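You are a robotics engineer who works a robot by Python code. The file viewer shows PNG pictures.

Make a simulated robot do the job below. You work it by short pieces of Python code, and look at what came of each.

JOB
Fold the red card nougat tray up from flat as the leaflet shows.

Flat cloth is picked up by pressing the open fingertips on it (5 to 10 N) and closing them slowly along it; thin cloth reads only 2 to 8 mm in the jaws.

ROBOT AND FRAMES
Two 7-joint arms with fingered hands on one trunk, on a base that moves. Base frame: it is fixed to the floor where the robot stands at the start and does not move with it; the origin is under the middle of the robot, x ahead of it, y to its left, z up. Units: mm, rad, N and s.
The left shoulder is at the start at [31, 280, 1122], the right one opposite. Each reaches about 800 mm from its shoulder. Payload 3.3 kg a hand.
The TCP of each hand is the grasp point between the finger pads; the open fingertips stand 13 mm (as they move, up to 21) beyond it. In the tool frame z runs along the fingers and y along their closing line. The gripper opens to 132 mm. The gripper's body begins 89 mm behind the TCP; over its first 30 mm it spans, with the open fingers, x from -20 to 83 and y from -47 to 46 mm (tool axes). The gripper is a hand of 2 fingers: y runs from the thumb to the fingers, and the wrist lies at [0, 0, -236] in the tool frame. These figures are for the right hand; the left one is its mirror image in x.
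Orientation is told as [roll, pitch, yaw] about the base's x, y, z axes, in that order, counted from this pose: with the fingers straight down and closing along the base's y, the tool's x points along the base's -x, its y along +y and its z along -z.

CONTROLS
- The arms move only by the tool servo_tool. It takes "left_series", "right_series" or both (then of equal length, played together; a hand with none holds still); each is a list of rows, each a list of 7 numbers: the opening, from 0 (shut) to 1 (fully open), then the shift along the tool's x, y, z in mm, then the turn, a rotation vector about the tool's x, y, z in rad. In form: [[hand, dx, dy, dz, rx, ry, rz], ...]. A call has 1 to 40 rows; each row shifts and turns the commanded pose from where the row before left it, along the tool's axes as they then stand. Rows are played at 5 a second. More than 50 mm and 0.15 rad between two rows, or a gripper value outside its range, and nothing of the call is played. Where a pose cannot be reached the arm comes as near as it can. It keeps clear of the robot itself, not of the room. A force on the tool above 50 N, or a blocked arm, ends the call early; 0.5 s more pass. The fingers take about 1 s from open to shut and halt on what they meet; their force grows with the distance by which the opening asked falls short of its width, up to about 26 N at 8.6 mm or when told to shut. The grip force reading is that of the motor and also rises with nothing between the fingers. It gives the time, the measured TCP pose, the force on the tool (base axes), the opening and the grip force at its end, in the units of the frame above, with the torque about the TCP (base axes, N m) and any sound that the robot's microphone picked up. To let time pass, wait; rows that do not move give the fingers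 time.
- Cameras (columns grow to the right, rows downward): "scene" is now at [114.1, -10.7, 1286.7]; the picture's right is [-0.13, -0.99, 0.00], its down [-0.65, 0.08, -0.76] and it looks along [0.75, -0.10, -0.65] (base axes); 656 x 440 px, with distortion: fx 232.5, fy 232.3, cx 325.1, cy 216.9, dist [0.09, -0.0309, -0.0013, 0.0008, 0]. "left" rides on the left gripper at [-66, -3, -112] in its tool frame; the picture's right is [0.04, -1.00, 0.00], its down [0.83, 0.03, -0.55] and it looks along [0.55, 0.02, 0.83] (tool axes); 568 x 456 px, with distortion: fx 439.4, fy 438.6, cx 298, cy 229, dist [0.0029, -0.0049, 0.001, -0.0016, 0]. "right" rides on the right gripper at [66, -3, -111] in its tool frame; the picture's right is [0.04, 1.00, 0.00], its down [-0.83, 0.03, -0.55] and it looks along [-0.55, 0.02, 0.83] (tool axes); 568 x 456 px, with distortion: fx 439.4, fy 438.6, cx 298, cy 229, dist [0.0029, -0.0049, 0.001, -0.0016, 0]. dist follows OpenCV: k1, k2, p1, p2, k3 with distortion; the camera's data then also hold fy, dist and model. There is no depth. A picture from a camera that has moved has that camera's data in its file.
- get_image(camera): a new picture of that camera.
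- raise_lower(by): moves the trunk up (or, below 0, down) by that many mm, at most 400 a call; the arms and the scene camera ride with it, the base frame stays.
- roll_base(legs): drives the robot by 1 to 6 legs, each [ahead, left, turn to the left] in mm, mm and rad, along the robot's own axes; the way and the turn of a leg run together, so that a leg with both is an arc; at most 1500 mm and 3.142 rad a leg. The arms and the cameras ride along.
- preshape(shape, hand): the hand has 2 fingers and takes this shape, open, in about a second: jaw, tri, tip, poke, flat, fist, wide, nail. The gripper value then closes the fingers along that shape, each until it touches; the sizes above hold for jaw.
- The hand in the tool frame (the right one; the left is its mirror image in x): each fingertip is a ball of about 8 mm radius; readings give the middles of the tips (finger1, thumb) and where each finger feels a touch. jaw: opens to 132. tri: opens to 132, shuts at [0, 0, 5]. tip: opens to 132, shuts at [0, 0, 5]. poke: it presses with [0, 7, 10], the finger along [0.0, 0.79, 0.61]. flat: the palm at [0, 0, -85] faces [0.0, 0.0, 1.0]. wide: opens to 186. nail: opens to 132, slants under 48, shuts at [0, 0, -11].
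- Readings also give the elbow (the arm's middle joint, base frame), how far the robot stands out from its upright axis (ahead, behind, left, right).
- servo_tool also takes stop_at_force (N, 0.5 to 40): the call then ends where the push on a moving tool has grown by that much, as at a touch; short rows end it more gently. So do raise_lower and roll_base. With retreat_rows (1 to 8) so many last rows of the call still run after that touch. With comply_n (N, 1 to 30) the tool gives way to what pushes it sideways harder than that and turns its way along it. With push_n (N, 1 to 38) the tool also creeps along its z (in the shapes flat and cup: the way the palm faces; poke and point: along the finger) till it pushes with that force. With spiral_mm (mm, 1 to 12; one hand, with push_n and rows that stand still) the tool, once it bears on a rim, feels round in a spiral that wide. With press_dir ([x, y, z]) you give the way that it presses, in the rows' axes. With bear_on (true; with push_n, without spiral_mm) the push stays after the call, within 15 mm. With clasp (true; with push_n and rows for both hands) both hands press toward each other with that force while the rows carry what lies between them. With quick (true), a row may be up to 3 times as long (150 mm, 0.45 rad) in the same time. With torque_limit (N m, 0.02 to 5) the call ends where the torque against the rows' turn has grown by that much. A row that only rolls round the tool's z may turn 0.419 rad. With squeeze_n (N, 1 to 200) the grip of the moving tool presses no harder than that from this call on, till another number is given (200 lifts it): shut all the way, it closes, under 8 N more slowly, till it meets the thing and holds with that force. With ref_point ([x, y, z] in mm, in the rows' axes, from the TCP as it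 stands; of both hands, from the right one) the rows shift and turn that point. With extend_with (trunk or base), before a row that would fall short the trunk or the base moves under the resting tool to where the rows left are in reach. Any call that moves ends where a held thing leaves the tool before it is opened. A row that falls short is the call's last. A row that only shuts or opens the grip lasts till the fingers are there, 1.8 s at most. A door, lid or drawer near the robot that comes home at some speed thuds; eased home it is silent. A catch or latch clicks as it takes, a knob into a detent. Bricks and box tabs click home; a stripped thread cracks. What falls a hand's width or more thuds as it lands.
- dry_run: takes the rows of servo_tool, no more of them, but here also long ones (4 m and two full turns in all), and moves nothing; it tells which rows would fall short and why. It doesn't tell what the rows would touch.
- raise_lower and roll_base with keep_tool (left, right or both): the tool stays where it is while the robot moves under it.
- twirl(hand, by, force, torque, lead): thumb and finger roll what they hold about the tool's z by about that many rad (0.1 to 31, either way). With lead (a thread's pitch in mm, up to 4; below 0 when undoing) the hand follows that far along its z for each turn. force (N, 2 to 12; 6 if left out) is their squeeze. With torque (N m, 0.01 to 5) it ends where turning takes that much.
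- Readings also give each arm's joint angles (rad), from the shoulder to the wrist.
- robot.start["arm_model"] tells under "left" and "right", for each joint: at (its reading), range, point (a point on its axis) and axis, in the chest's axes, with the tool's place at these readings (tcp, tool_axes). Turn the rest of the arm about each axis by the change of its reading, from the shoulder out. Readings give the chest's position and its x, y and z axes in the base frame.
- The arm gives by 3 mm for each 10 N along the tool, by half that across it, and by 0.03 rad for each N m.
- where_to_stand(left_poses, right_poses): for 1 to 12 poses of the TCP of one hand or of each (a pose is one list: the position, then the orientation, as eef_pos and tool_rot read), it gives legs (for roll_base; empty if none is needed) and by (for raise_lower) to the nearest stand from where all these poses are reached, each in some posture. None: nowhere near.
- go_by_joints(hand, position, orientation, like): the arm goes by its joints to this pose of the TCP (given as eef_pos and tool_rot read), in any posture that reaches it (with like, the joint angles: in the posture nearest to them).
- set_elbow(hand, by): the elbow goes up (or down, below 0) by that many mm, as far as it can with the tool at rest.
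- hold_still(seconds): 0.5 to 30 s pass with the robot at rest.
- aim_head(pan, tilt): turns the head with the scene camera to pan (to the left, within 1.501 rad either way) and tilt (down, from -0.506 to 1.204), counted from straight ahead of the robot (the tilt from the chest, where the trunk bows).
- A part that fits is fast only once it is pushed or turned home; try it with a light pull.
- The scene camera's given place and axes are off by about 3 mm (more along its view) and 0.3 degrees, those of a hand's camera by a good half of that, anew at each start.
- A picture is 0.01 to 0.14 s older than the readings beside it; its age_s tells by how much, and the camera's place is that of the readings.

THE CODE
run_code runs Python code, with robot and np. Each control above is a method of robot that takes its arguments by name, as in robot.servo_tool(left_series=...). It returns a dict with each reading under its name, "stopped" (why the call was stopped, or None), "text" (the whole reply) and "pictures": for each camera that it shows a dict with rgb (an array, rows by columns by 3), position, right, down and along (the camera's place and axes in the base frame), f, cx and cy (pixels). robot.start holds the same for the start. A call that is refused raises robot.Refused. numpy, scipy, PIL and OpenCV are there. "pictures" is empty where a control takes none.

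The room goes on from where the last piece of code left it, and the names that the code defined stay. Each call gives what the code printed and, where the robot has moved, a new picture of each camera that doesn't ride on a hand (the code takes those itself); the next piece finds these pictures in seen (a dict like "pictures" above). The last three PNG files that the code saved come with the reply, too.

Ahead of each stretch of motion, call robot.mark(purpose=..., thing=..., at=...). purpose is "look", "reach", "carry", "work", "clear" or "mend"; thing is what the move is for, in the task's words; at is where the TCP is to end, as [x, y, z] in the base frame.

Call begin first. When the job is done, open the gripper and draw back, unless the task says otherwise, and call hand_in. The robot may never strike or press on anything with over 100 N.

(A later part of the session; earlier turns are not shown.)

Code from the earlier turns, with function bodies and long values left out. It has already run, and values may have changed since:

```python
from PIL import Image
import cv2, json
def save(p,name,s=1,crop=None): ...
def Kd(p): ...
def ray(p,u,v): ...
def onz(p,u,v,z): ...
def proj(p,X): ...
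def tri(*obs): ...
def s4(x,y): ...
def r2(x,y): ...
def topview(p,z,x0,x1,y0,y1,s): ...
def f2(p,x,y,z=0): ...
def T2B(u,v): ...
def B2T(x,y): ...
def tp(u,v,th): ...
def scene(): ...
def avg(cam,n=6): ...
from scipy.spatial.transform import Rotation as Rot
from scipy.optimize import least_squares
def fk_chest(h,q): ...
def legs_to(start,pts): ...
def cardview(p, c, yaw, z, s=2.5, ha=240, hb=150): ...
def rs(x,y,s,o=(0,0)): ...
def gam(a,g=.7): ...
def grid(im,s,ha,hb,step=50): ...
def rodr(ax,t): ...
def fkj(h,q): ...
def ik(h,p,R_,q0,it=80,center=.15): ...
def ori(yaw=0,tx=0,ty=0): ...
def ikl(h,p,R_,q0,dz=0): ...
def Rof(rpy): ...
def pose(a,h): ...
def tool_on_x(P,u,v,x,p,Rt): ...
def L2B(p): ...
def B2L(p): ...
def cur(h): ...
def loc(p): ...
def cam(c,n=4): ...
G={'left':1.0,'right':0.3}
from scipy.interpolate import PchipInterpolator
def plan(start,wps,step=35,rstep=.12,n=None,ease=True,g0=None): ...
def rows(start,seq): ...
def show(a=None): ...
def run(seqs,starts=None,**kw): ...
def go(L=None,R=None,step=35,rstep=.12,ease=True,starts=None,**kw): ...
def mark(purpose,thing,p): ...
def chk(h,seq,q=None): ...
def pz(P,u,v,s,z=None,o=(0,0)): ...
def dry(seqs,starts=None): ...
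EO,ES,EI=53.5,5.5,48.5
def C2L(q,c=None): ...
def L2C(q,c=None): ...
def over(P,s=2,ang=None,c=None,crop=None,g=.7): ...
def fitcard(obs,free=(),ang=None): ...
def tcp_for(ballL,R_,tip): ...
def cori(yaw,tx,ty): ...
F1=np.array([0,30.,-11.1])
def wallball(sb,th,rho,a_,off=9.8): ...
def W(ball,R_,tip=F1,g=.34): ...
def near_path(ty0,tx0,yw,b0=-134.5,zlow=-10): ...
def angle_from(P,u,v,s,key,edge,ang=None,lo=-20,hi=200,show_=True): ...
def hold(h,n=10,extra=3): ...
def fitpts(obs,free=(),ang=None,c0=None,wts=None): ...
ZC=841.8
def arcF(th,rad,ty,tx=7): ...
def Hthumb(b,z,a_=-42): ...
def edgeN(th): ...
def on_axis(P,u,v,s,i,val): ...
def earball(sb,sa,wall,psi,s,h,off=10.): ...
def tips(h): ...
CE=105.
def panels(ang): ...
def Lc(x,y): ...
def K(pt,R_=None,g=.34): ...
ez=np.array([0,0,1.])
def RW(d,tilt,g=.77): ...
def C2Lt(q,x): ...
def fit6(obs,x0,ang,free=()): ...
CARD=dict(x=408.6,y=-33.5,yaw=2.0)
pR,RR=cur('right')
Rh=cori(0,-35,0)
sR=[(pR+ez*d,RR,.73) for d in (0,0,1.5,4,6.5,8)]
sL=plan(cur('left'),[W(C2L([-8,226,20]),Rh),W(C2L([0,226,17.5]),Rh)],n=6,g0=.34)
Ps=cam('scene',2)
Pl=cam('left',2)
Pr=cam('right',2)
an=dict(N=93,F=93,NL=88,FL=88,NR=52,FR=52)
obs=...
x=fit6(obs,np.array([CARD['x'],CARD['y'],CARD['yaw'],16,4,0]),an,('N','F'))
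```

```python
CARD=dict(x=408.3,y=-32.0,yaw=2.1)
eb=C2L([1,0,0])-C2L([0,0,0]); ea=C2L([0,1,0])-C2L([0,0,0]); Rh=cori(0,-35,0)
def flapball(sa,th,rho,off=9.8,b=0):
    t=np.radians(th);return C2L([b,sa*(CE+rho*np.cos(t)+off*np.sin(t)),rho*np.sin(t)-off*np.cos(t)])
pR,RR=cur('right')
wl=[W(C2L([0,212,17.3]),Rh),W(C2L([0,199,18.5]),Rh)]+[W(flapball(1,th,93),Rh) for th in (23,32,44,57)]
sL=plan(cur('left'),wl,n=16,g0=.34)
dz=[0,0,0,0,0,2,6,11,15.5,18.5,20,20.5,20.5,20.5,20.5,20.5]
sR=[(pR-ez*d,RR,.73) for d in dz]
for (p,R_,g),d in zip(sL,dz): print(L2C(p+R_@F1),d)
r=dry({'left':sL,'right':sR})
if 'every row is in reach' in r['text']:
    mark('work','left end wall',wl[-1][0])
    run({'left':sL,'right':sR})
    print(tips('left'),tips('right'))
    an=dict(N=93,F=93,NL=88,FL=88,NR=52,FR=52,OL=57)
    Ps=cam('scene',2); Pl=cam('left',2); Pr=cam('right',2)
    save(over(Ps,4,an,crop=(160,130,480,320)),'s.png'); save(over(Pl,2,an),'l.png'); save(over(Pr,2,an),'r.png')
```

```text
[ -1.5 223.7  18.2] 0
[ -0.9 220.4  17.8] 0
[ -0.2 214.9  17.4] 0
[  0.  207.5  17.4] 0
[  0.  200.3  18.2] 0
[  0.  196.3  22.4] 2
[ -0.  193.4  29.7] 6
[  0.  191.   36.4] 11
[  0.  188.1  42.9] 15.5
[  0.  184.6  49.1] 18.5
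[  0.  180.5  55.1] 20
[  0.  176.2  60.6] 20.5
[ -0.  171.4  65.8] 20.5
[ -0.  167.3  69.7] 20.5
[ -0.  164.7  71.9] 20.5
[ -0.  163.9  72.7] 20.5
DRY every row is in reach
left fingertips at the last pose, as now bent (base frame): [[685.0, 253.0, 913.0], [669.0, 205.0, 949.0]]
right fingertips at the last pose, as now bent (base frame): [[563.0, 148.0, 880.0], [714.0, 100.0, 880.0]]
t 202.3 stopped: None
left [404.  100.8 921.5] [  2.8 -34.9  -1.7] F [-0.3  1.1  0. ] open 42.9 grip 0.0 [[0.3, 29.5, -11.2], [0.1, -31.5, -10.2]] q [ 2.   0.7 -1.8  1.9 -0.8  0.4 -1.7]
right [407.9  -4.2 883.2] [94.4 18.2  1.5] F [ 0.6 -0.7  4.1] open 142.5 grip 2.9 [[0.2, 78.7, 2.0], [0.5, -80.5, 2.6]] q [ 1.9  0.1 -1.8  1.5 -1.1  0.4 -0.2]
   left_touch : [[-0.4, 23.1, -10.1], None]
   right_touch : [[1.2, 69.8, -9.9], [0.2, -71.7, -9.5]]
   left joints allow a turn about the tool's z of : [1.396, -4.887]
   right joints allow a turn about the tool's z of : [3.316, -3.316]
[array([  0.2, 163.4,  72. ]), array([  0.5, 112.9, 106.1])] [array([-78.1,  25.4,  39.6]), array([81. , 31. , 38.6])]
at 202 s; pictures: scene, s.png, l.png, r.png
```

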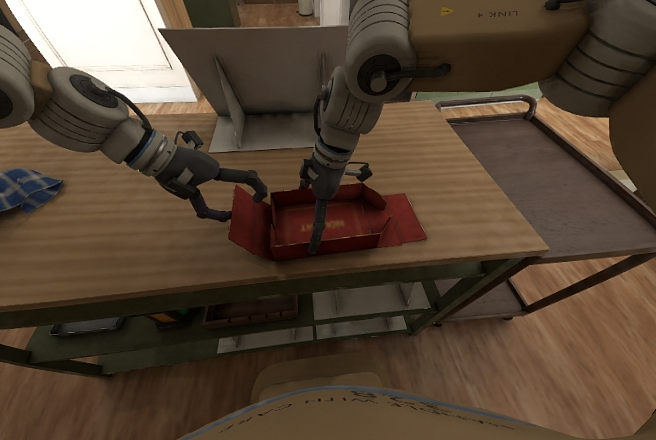

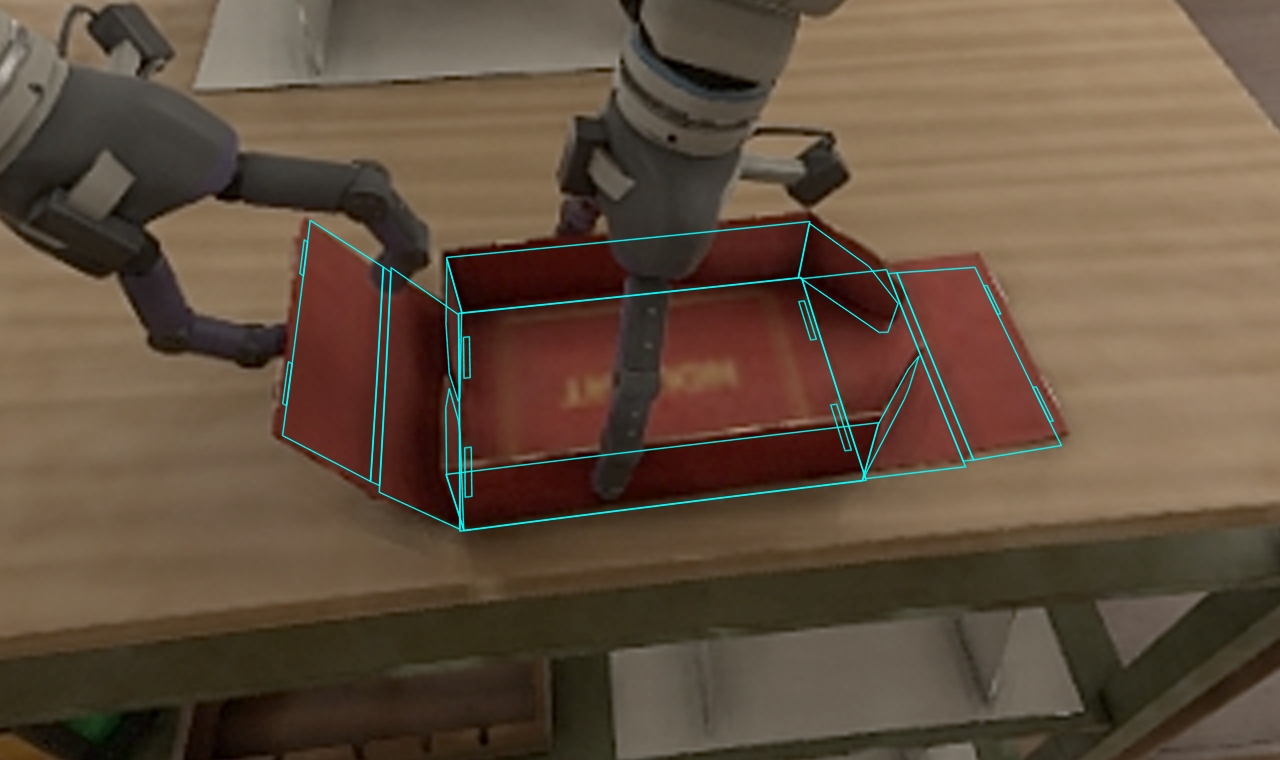

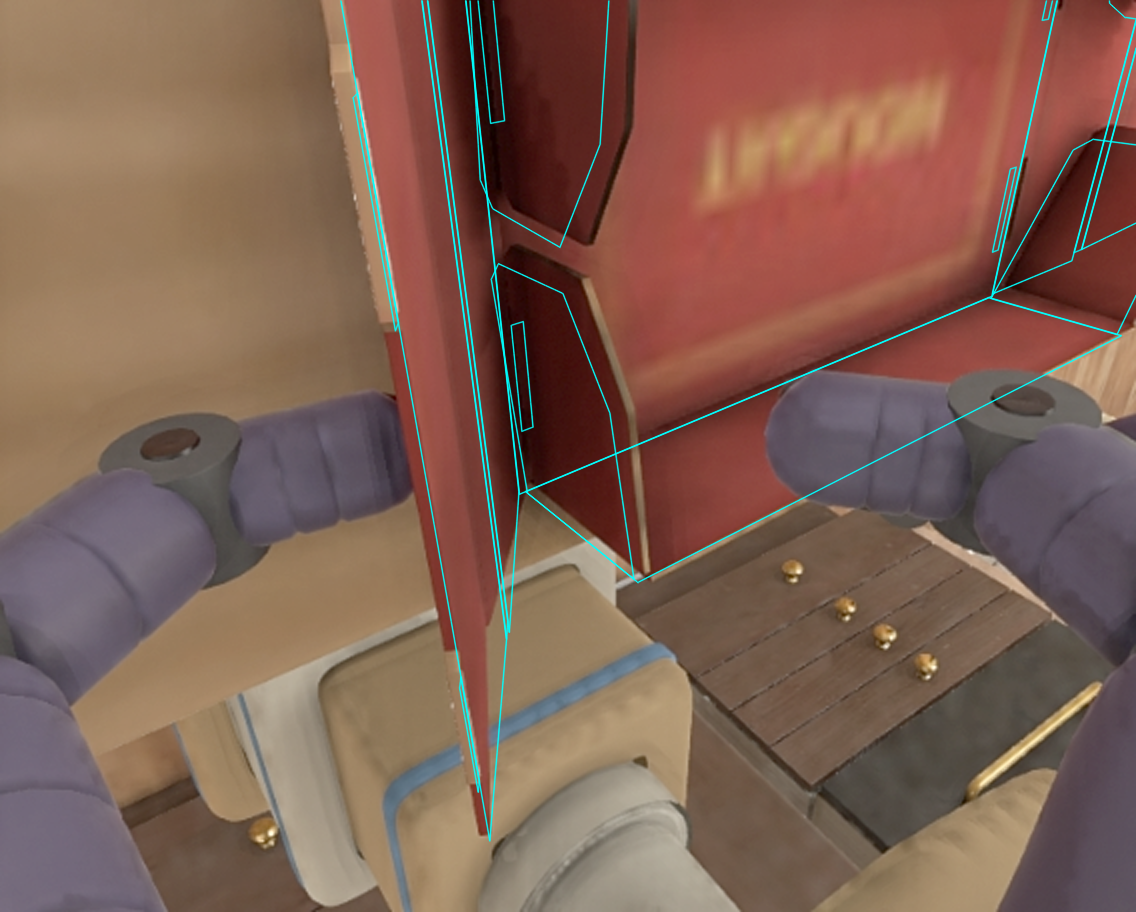

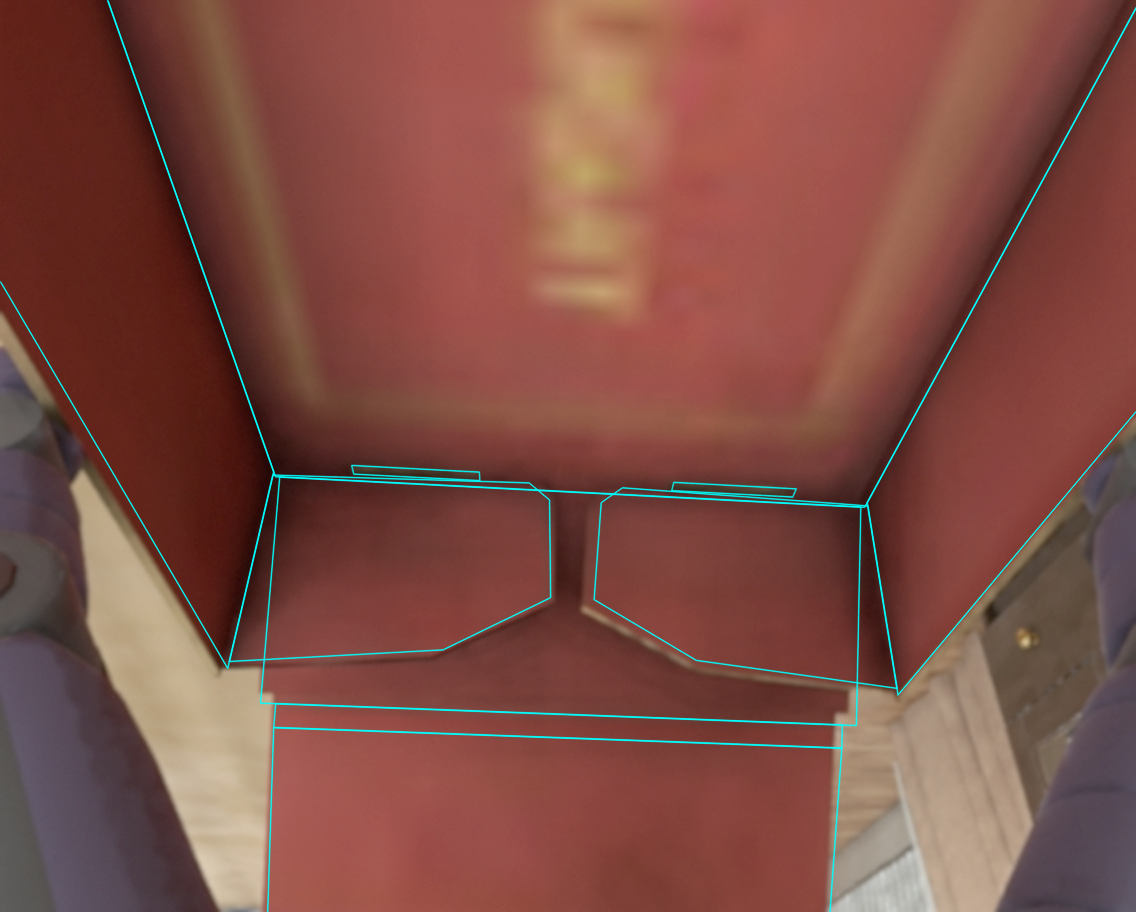

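```python
pL,RL_=cur('left')
def toolpt(P,u,v,s,crop=(0,0)):
    o,r=ray(P,*rs(u+crop[0]*s,v+crop[1]*s,s)); n=RL_[:,0]; t=((pL-o)@n)/(r@n); return RL_.T@(o+r*t-pL)
for nm,(u,v) in dict(tMCP=(228,175),tPIP=(365,188),tDIP=(412,252),tball=(386,272),fMCP=(135,255),fPIP=(168,335),fDIP=(255,345)).items():
    print(nm,toolpt(Ps,u,v,4,(160,130)))
# left camera: DIP hub faces are at x=-9 or so
def toolpt2(P,u,v,s,x):
    o,r=ray(P,*rs(u,v,s)); o=RL_.T@(o-pL); r=RL_.T@r; return o+r*(x-o[0])/r[0]
for x_ in (-8,-9,-10,-11): print(x_,toolpt2(Pl,1024,399,2,x_),toolpt2(Pl,172,443,2,x_))
save(gam(Ps['rgb']),'s.png',8,crop=(170,150,300,260))
obs=[(Pr,221,671,2,('F',2)),(Pr,897,696,2,('N',2)),(Pr,262,693,2,('OL',2)),(Pr,848,714,2,('OL',3)),(Pl,650,578,2,('N',2)),(Pl,487,835,2,('IL',3)),(Pl,492,622,2,('OL',3)),(Pl,1012,250,2,[-53.5,-100.6,0])]
for eo in (53.5,52,51):
    EO=eo;EI=107.5-EO-ES
    c,an2=fitpts(obs,('N','F','OL','SL'),dict(an,SL=2))
print(EO,ES,EI)
```

```text
tMCP [ -0.  -30.  -96.8]
tPIP [ -0.  -62.9 -58.9]
tDIP [ -0.  -49.3 -21. ]
tball [ -0.  -31.8 -19.8]
fMCP [  0.   32.7 -94.2]
fPIP [ -0.   68.5 -56.4]
fDIP [ -0.   48.8 -26.3]
-8 [ -8.  -55.4 -15.3] [ -8.   52.  -18.8]
-9 [ -9.  -54.5 -17. ] [ -9.   51.  -20.4]
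-10 [-10.  -53.6 -18.7] [-10.   50.1 -22.1]
-11 [-11.  -52.7 -20.4] [-11.   49.1 -23.7]
fit [409.2 -34.9   2.2  93.   93.   50.5   9.5] res mm [-0.  -2.1  0.7 -1.7  0.4 -0.3  0.4 -0.1 -0.5 -0.7 -0.1 -1.3  0.3  0.6 -4.8 -1.6]
fit [409.3 -34.    2.3  92.9  92.8  51.5   8.2] res mm [-0.  -1.6  0.5 -1.4  0.5 -1.3  0.5 -1.1 -1.1 -0.4 -0.1 -0.8  0.8 -0.1 -5.3 -1.7]
fit [409.4 -33.5   2.4  92.9  92.6  52.1   7.4] res mm [-0.  -1.3  0.3 -1.2  0.5 -1.9  0.7 -1.8 -1.5 -0.2 -0.  -0.4  1.1 -0.6 -5.6 -1.8]
51 5.5 51.0
at 202 s; pictures: s.png
```

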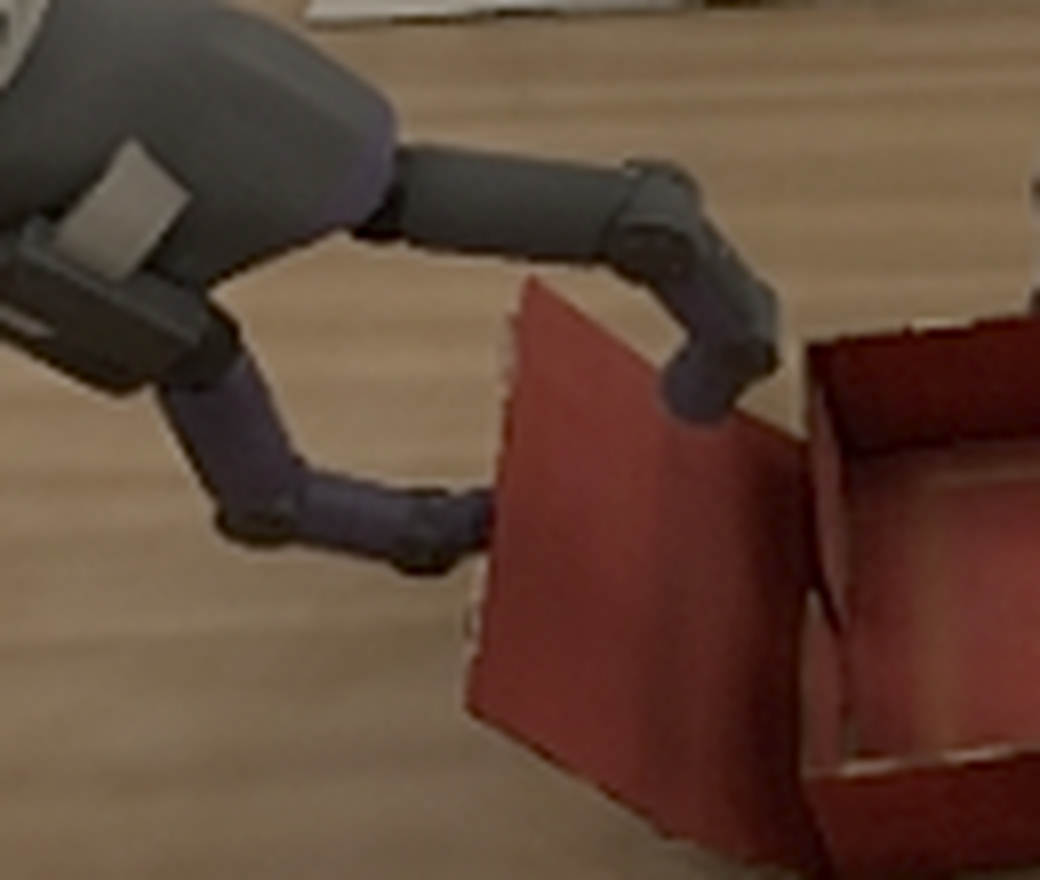

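```python
CE,EO,ES,EI=106,52,5.7,48.8
CARD=dict(x=409.0,y=-33.3,yaw=2.2)
eb=C2L([1,0,0])-C2L([0,0,0]); ea=C2L([0,1,0])-C2L([0,0,0])
U=lambda d:np.array([np.cos(np.radians(d)),np.sin(np.radians(d))])
def flap2(th,Sg):
    O=np.array([CE,-.9]);P1=O+EO*U(th);P2=P1+ES*U(th+Sg/2);return np.array([O,P1,P2,P2+EI*U(th+Sg)])
def bo(th,r,off=8.9): return np.array([CE,-.9])+r*U(th)+off*U(th-90)
def bi(th,Sg,r,off=8.9): return flap2(th,Sg)[2]+r*U(th+Sg)+off*U(th+Sg-90)
# a 2D hand state: (outer ball a, h, lean outward in degrees, g)
def two(o,i):
    d=np.array(i)-o;return (o[0],o[1],np.degrees(np.arctan2(d[1],-d[0])),(np.linalg.norm(d)/2-8)/66)
def hand2(st):
    a_,h_,t,g=st;y=U(-t);z=-U(90-t);w=g*66+8;c=np.array([a_,h_])-w*y+11*z
    f=lambda s:np.array([c+s*yy*y+zz*z for yy,zz in[(w,-11),(w+21,-19),(.5*w+51,-51),(32,-88)]])
    return f(1),f(-1)
def pose2(st,sa=1,b=0,ty=0):
    a_,h_,t,g=st;R_=cori(0,-sa*t,ty);return (tcp_for(C2L([b,sa*a_,h_]),R_,[0,sa*(g*66+8),-11]),R_,float(max(g,0)))
def draw2(items,name):
    n=len(items);cols=4;S=2;Wd,Hd=240*S//1,190*S;im=np.full((Hd*((n+cols-1)//cols),Wd*cols,3),255,'u1')
    for k,(st,fl) in enumerate(items):
        ox,oy=(k%cols)*Wd,(k//cols)*Hd;T=lambda p:(int(ox+(240-p[0])*S),int(oy+(180-p[1])*S))
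        cv2.line(im,T((0,-1.8)),T((240,-1.8)),(150,100,50),1);cv2.line(im,T((103,0)),T((103,48)),(0,150,0),3)
        cv2.line(im,T((25,131)),T((0,123)),(0,0,0),2);cv2.line(im,T((25,131)),T((10,178)),(0,0,0),2)
        for F in hand2(st):
            for j in range(3): cv2.line(im,T(F[j]),T(F[j+1]),(170,170,220),16*S)
            for j,r_ in enumerate((8,10.5,11,11)): cv2.circle(im,T(F[j]),int(r_*S),(60,60,120),1)
        P=flap2(*fl)
        for j in range(3): cv2.line(im,T(P[j]),T(P[j+1]),(220,0,0),3)
        cv2.putText(im,'%s %s'%(fl,np.round(st,2)),(ox+5,oy+15),0,.45,(0,0,0),1)
    Image.fromarray(im).save(name)
S1=[((*bi(60,25,35),35,.28),(60,25)),((*bi(64,50,34),33,.22),(64,50)),((*bi(63,80,32),29,.18),(63,80)),((*bi(60,108,30),25,.18),(60,108))]
S2=[((125,70,32,.22),(54,105)),((146,57,40,.26),(54,105)),((148,39,45,.28),(54,105)),((*bo(55,44),45,.28),(55,105)),((*bo(72,43),36,.24),(72,105)),(two(bo(90,40),bi(90,105,28)),(90,105))]
S3=[(two(bo(90,36),bi(90,135,26)),(90,135)),(two(bo(90,31),bi(90,160,25)),(90,160)),(two(bo(90,28),bi(90,180,25)),(90,180))]
draw2(S1+S2+S3,'m.png')
seq=[];st=cur('left');g=.34
for S_ in (S1,S2,S3):
    s=plan(st,[pose2(x[0]) for x in S_],step=20,g0=g);seq+=s;st=s[-1][:2];g=s[-1][2]
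print(len(seq)); r=dry({'left':seq})
```

```text
22
DRY every row is in reach
left fingertips at the last pose, as now bent (base frame): [[674.0, 222.0, 870.0], [654.0, 164.0, 868.0]]
at 202 s; pictures: scene, m.png
```

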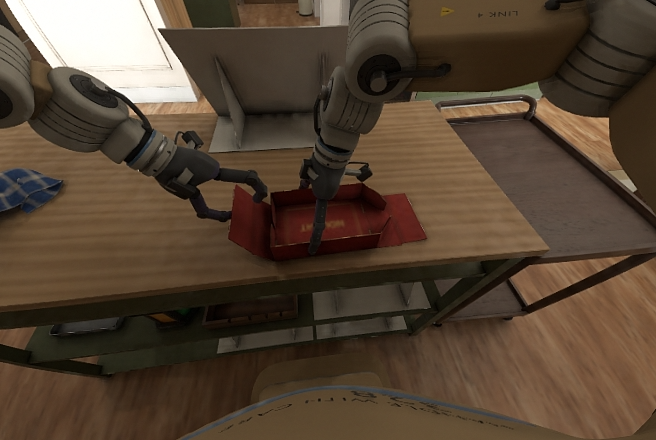

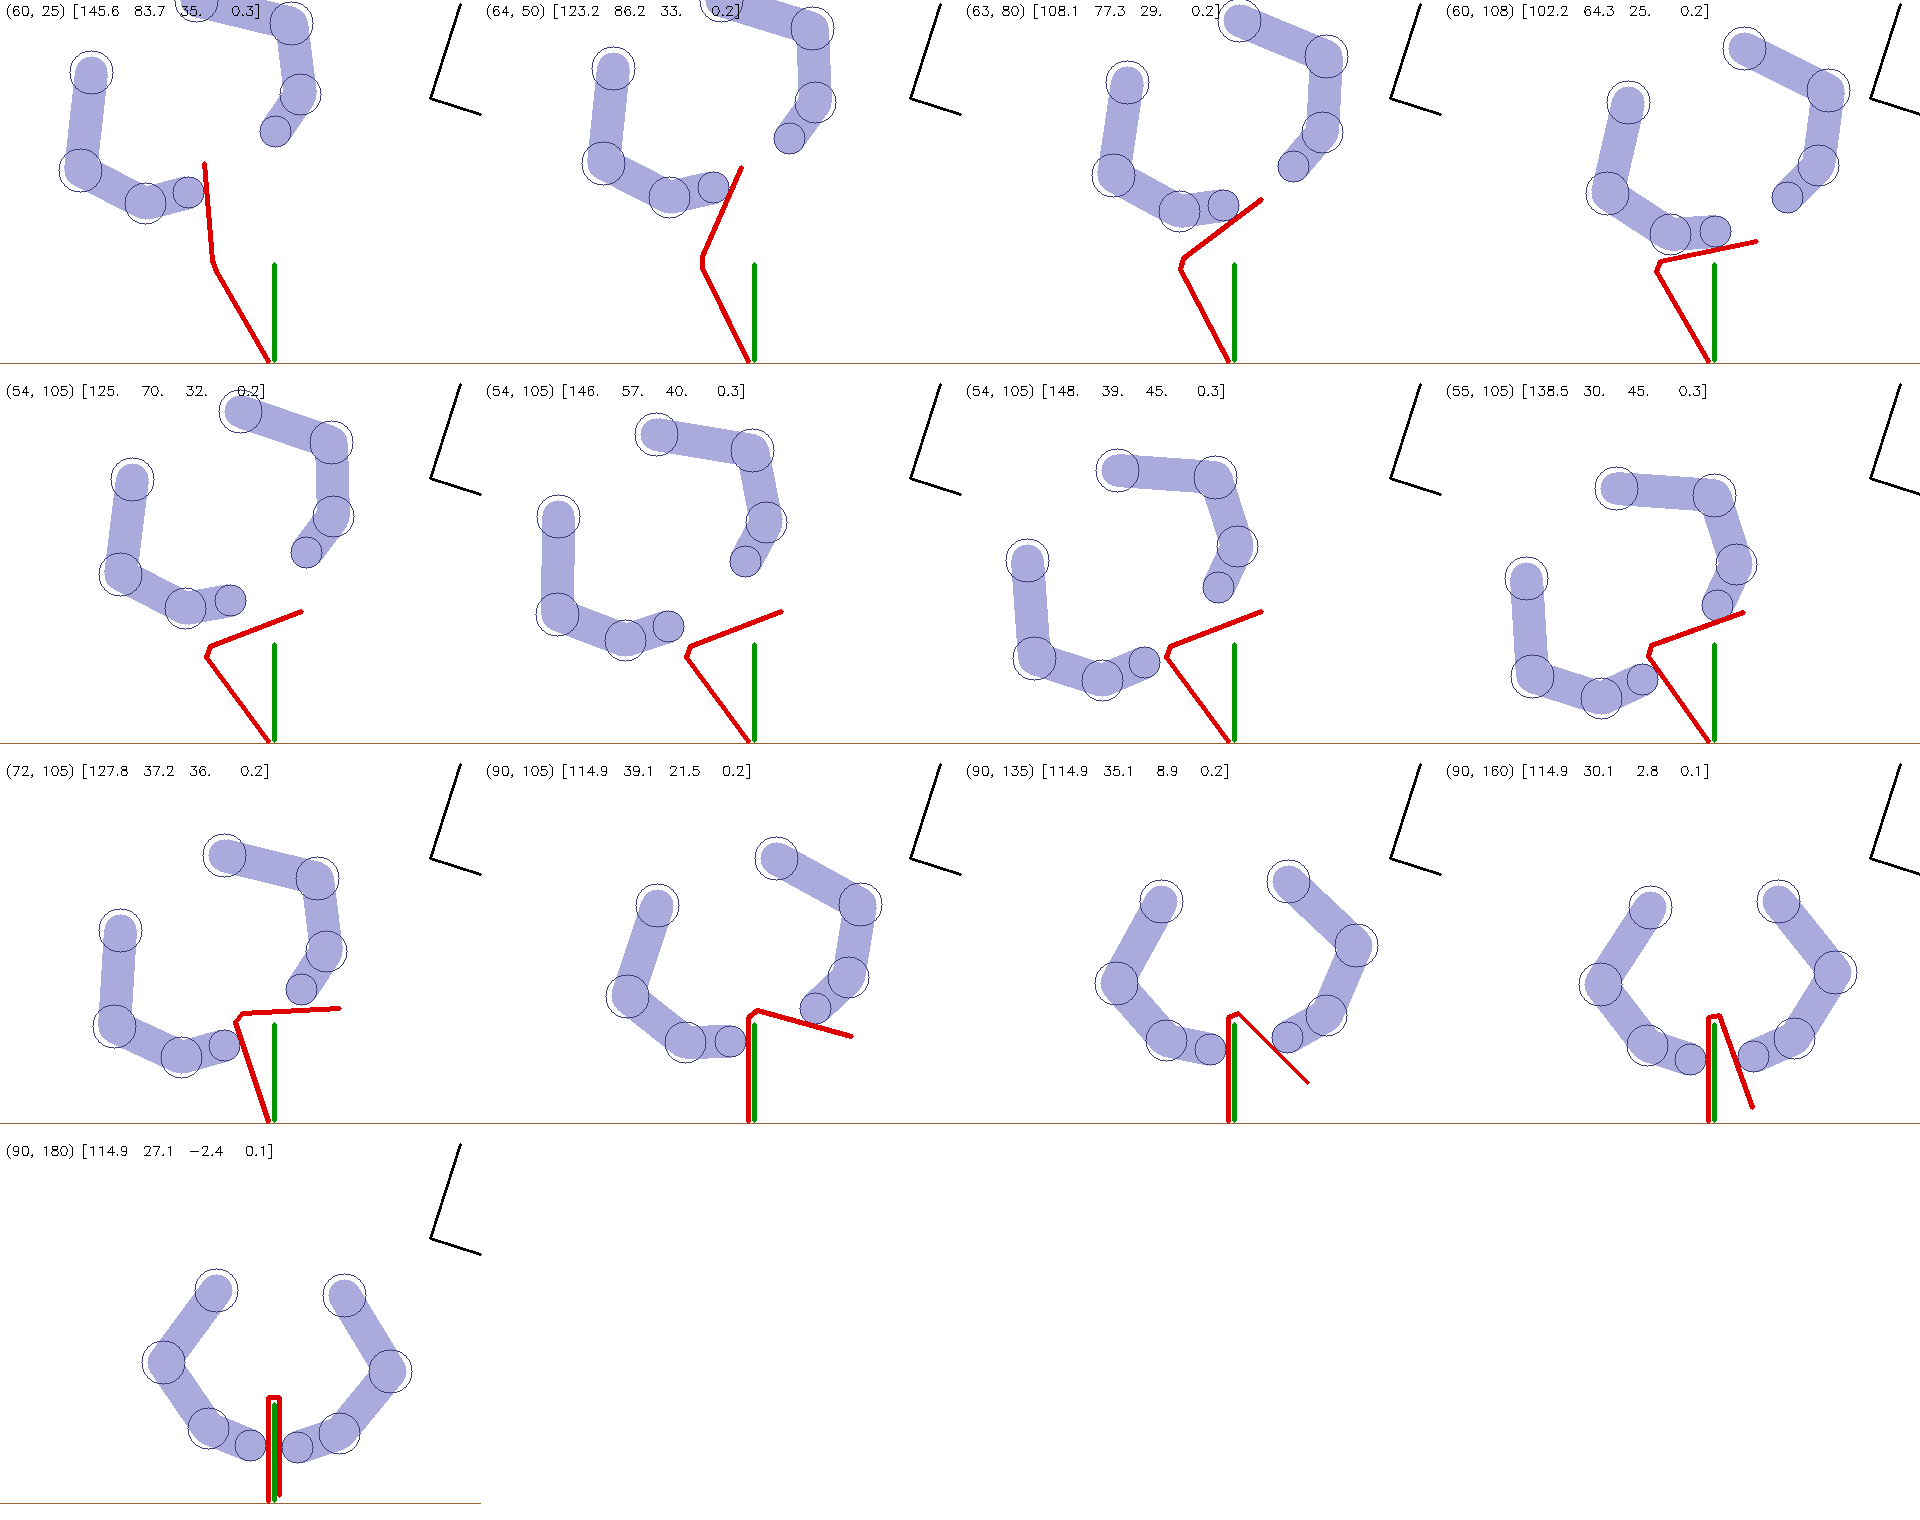

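```python
def state2(h,sa):
    p,R_=cur(h);g=G[h];q=L2C(p+R_@np.array([0,sa*(g*66+8),-11]));z=R_[:,2]
    return (sa*q[1],q[2],np.degrees(np.arctan2(-sa*(z@ea),-z[2])),g)
def path2(h,sa,sts,step=12,b=0,ty=0,n=None):
    X=np.array([state2(h,sa)]+[list(s) for s in sts],float)
    d=np.maximum.reduce([np.linalg.norm(np.diff(X[:,:2],axis=0),axis=1)/step,abs(np.diff(X[:,2]))/step*2.2,abs(np.diff(X[:,3]))*132/step,np.full(len(X)-1,1e-3)])
    s=np.r_[0,np.cumsum(d)];f=PchipInterpolator(s,X);n=n or int(np.ceil(s[-1]*1.25))+1
    t=np.arange(1,n+1)/n;e=.2;v=1/(1-e);t=np.where(t<e,v*t*t/(2*e),np.where(t>1-e,1-v*(1-t)**2/(2*e),v*(t-e/2)))
    Y=f(t*s[-1]);g=G[h];out=[]
    for y in Y:
        if abs(y[3]-g)>=.024: g=y[3]
        out.append(pose2((y[0],y[1],y[2],g),sa,b,ty))
    print('rows',n,'g',np.array([o[2] for o in out]).round(3).tolist())
    return out
print(state2('left',1))
sL=path2('left',1,[x[0] for x in S1],step=11)
mark('work','left inner wall',sL[-1][0])
run({'left':sL})
print(tips('left'),tips('right'))
an=dict(N=93,F=93,NL=90,FL=90,NR=52,FR=52,OL=60,SL=54,IL=54)
def look(an,sc=(160,130,480,320)):
    global Ps,Pl,Pr
    Ps=cam('scene',2); Pl=cam('left',2); Pr=cam('right',2)
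    save(over(Ps,4,an,crop=sc),'s.png'); save(over(Pl,2,an),'l.png'); save(over(Pr,2,an),'r.png')
look(an)
```

```text
(np.float64(165.42444754153422), np.float64(71.27805955475058), np.float64(34.95032136574955), 0.34)
rows 10 g [0.34, 0.315, 0.29, 0.264, 0.238, 0.213, 0.186, 0.186, 0.186, 0.186]
t 204.7 stopped: None
left [406.8  47.9 906.6] [  2.5 -25.   -1.1] F [-1.2  4.8  5.5] open 34.0 grip 3.1 [[-0.1, 23.0, -14.5], [0.9, -22.8, -11.9]] q [ 2.   0.4 -1.8  1.7 -0.9  0.3 -1.6]
right [407.8  -4.6 883.1] [94.4 18.2  1.5] F [ 0.5 -1.1  3.6] open 142.4 grip 2.8 [[0.2, 78.7, 2.0], [0.2, -80.3, 0.9]] q [ 1.9  0.1 -1.8  1.5 -1.1  0.4 -0.2]
   left_touch : [[1.6, 18.6, -5.8], None]
   right_touch : [[1.3, 70.3, -10.3], [-0.8, -71.2, -9.6]]
   left joints allow a turn about the tool's z of : [1.571, -4.712]
[array([  1. , 108.2,  68.2]), array([-0. , 65.6, 85.2])] [array([-78.8,  26.5,  39.5]), array([80.1, 31.6, 40.2])]
at 207 s; pictures: scene, s.png, l.png, r.png
```

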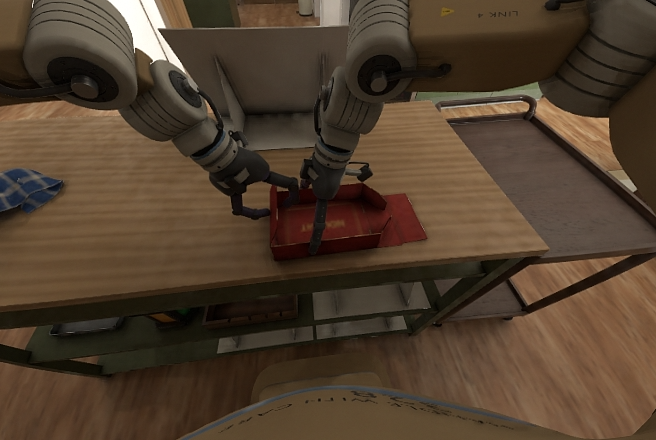

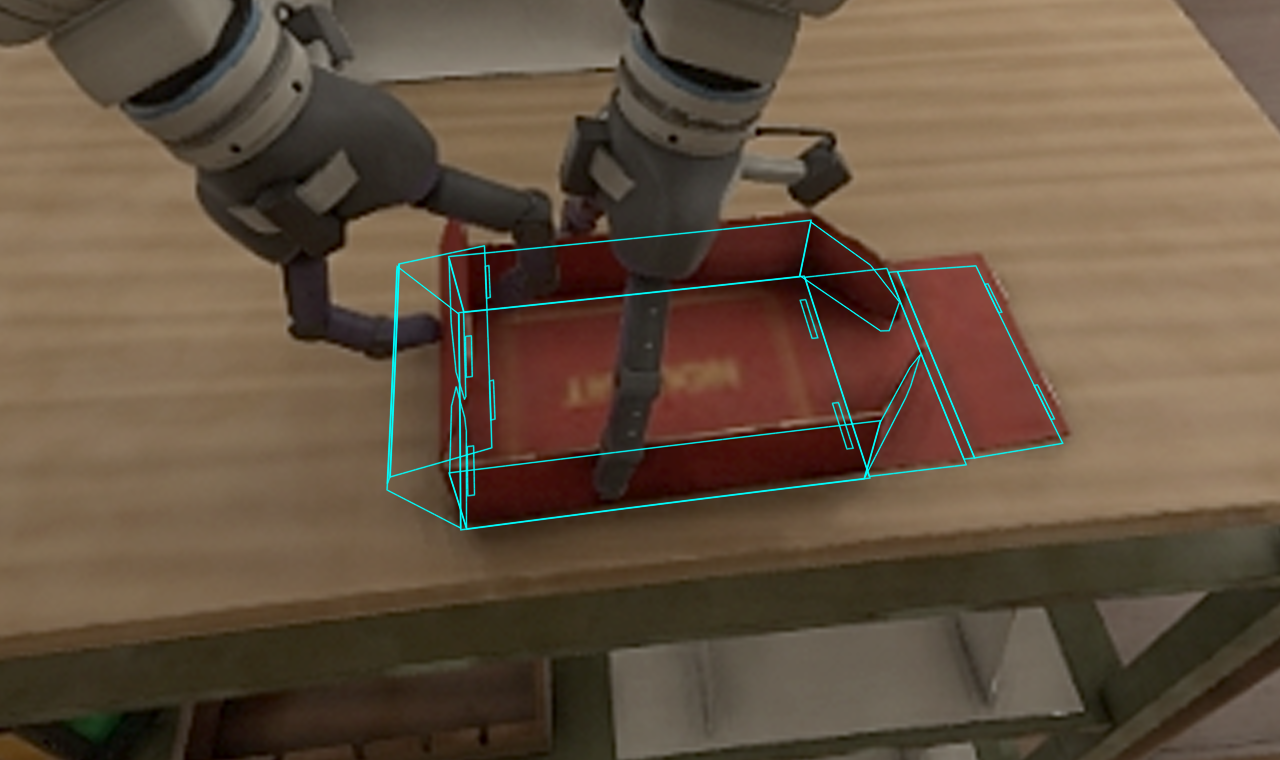

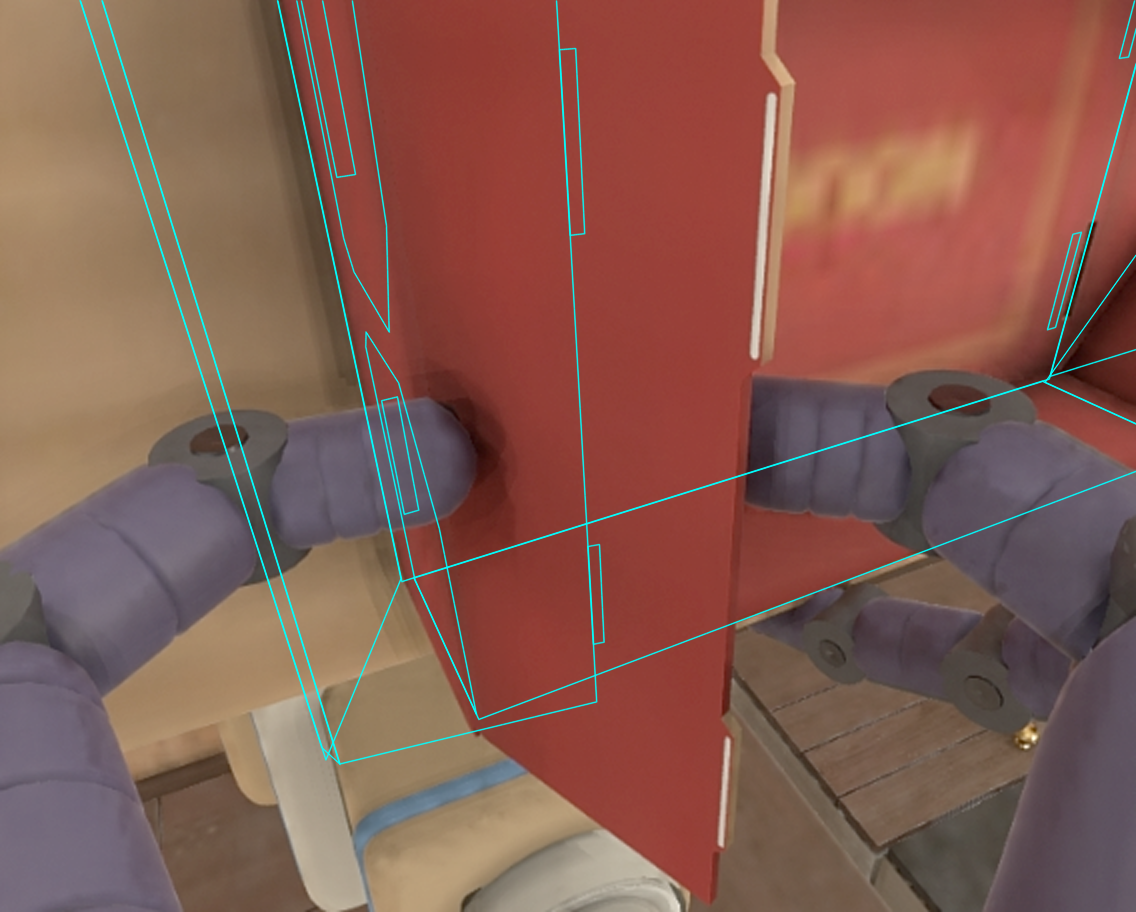

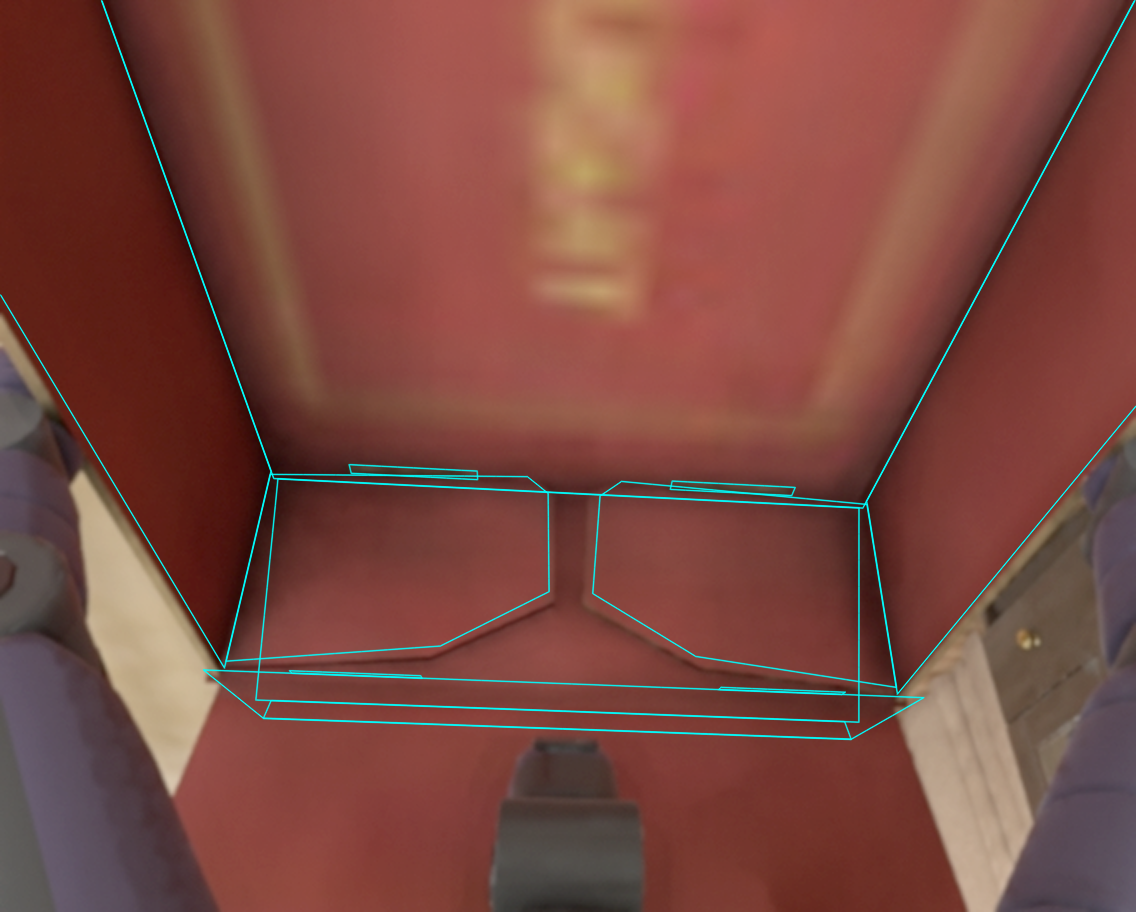

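```python
obs=[(Pl,713,903,2,('IL',3)),(Pl,477,735,2,('OL',3)),(Pl,765,362,2,('TL1',3)),(Pl,783,85,2,('TL1',2)),(Pr,221,671,2,('F',2)),(Pr,897,696,2,('N',2)),(Pr,208,683,2,('OL',2))]
c,an2=fitpts(obs,('OL','SL','IL'),dict(an,OL=90,SL=15,IL=15))
obs=obs
def kn(pt,t,g):
    "2D state from the inner finger's knuckle"
    s=(0,0,t,g);d=hand2(s)[1][1];return (pt[0]-d[0],pt[1]-d[1],t,g)
def ib(pt,t,g):
    s=(0,0,t,g);d=hand2(s)[1][0];return (pt[0]-d[0],pt[1]-d[1],t,g)
Sg=an2['SL']+an2['IL'];print(Sg,flap2(53,Sg))
g_=.186
T1=[((120,76,30,g_),(78,Sg)),((152,88,36,g_),(54,Sg)),(ib((155,113),40,g_),(53,Sg)),(kn((168,110),40,g_),(53,Sg)),(kn((163,89),40,g_),(53,Sg))]
T2=[(kn(bi(58,Sg,42,11.4),40,g_),(58,Sg)),(kn(bi(74,Sg,42,11.4),40,g_),(74,Sg)),(kn(bi(90,38,43,11.4),40,.21),(90,38)),(two(bo(90,43),bi(90,70,31)),(90,70)),(two(bo(90,40),bi(90,105,31)),(90,105))]
T3=[(two(bo(90,35),bi(90,135,29)),(90,135)),(two(bo(90,29),bi(90,160,28)),(90,160)),(two(bo(90,25),bi(90,180,28)),(90,180))]
draw2([(s,tuple(np.round(f).astype(int).tolist())) for s,f in T1+T2+T3],'m.png')
```

```text
fit [409.  -33.3   1.9  92.9  19.5   0.7] res mm [-1.3 -2.7  0.2 -1.1 -0.9 -0.2 -0.8  2.3 -0.  -1.  -0.7 -0.4  0.6 -2. ]
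20.210569496109482 [[106.   -0.9]
 [137.3  40.6]
 [139.9  45.7]
 [154.   92.4]]
at 207 s; pictures: m.png
```

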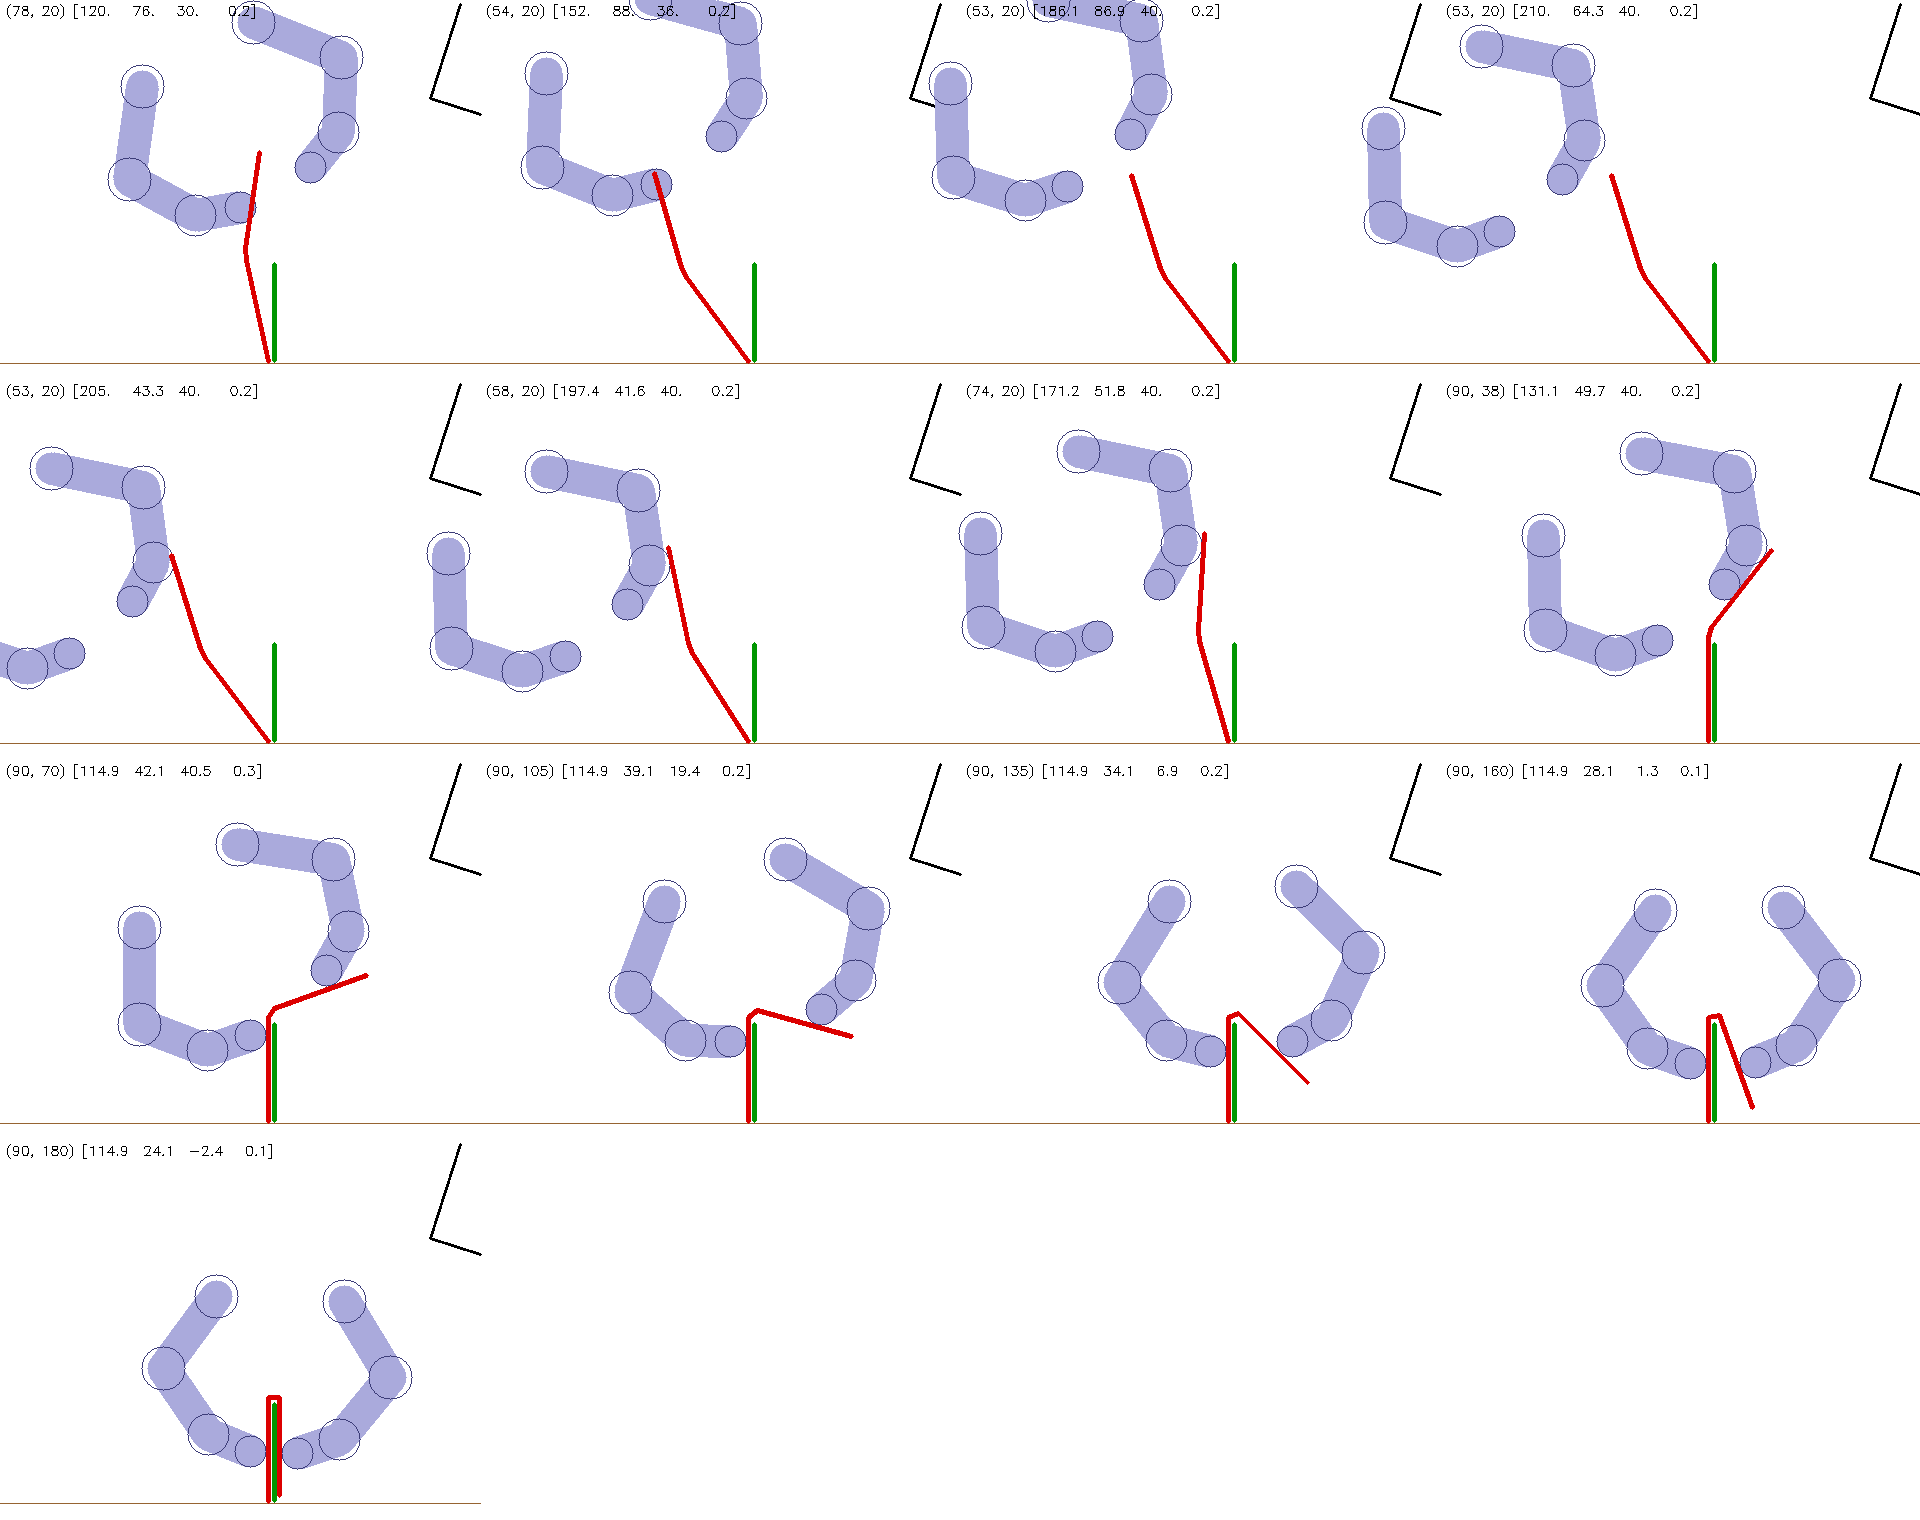

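```python
g_=.186
T1=[(122,72,29,g_),(156,77,36,g_),ib((155,110),40,g_),kn((173,108),40,g_),kn((170,87),40,g_)]
sL=path2('left',1,T1,step=18)
mark('reach','left inner wall',sL[-1][0])
run({'left':sL})
print(tips('left'),tips('right'))
an=dict(N=93,F=93,NL=90,FL=90,NR=52,FR=52,OL=53,SL=20,IL=1)
look(an)
```

```text
rows 11 g [0.186, 0.186, 0.186, 0.186, 0.186, 0.186, 0.186, 0.186, 0.186, 0.186, 0.186]
t 210.4 stopped: None
left [403.7 157.9 888.4] [  2.9 -40.4  -2. ] F [-1.1  7.6  6.5] open 24.6 grip 0.0 [[0.0, 19.7, -10.8], [0.1, -18.3, -13.8]] q [ 1.9  0.9 -1.9  1.9 -0.7  0.4 -1.9]
right [407.   -4.5 882.6] [94.3 18.1  1.6] F [ 0.5 -4.3  2.5] open 141.8 grip 2.9 [[0.1, 80.4, 1.7], [0.2, -79.6, 1.6]] q [ 1.9  0.1 -1.8  1.5 -1.1  0.4 -0.2]
   left_touch : [None, [0.3, -24.8, -6.6]]
   right_touch : [[1.5, 71.9, -12.0], [-0.5, -69.9, -12.0]]
   left joints allow a turn about the tool's z of : [1.222, -5.061]
[array([  2.1, 213.3,  42.1]), array([  2. , 186.3,  69. ])] [array([-81.3,  26.7,  39.5]), array([78.6, 31.8, 38.9])]
at 210 s; pictures: scene, s.png, l.png, r.png
```

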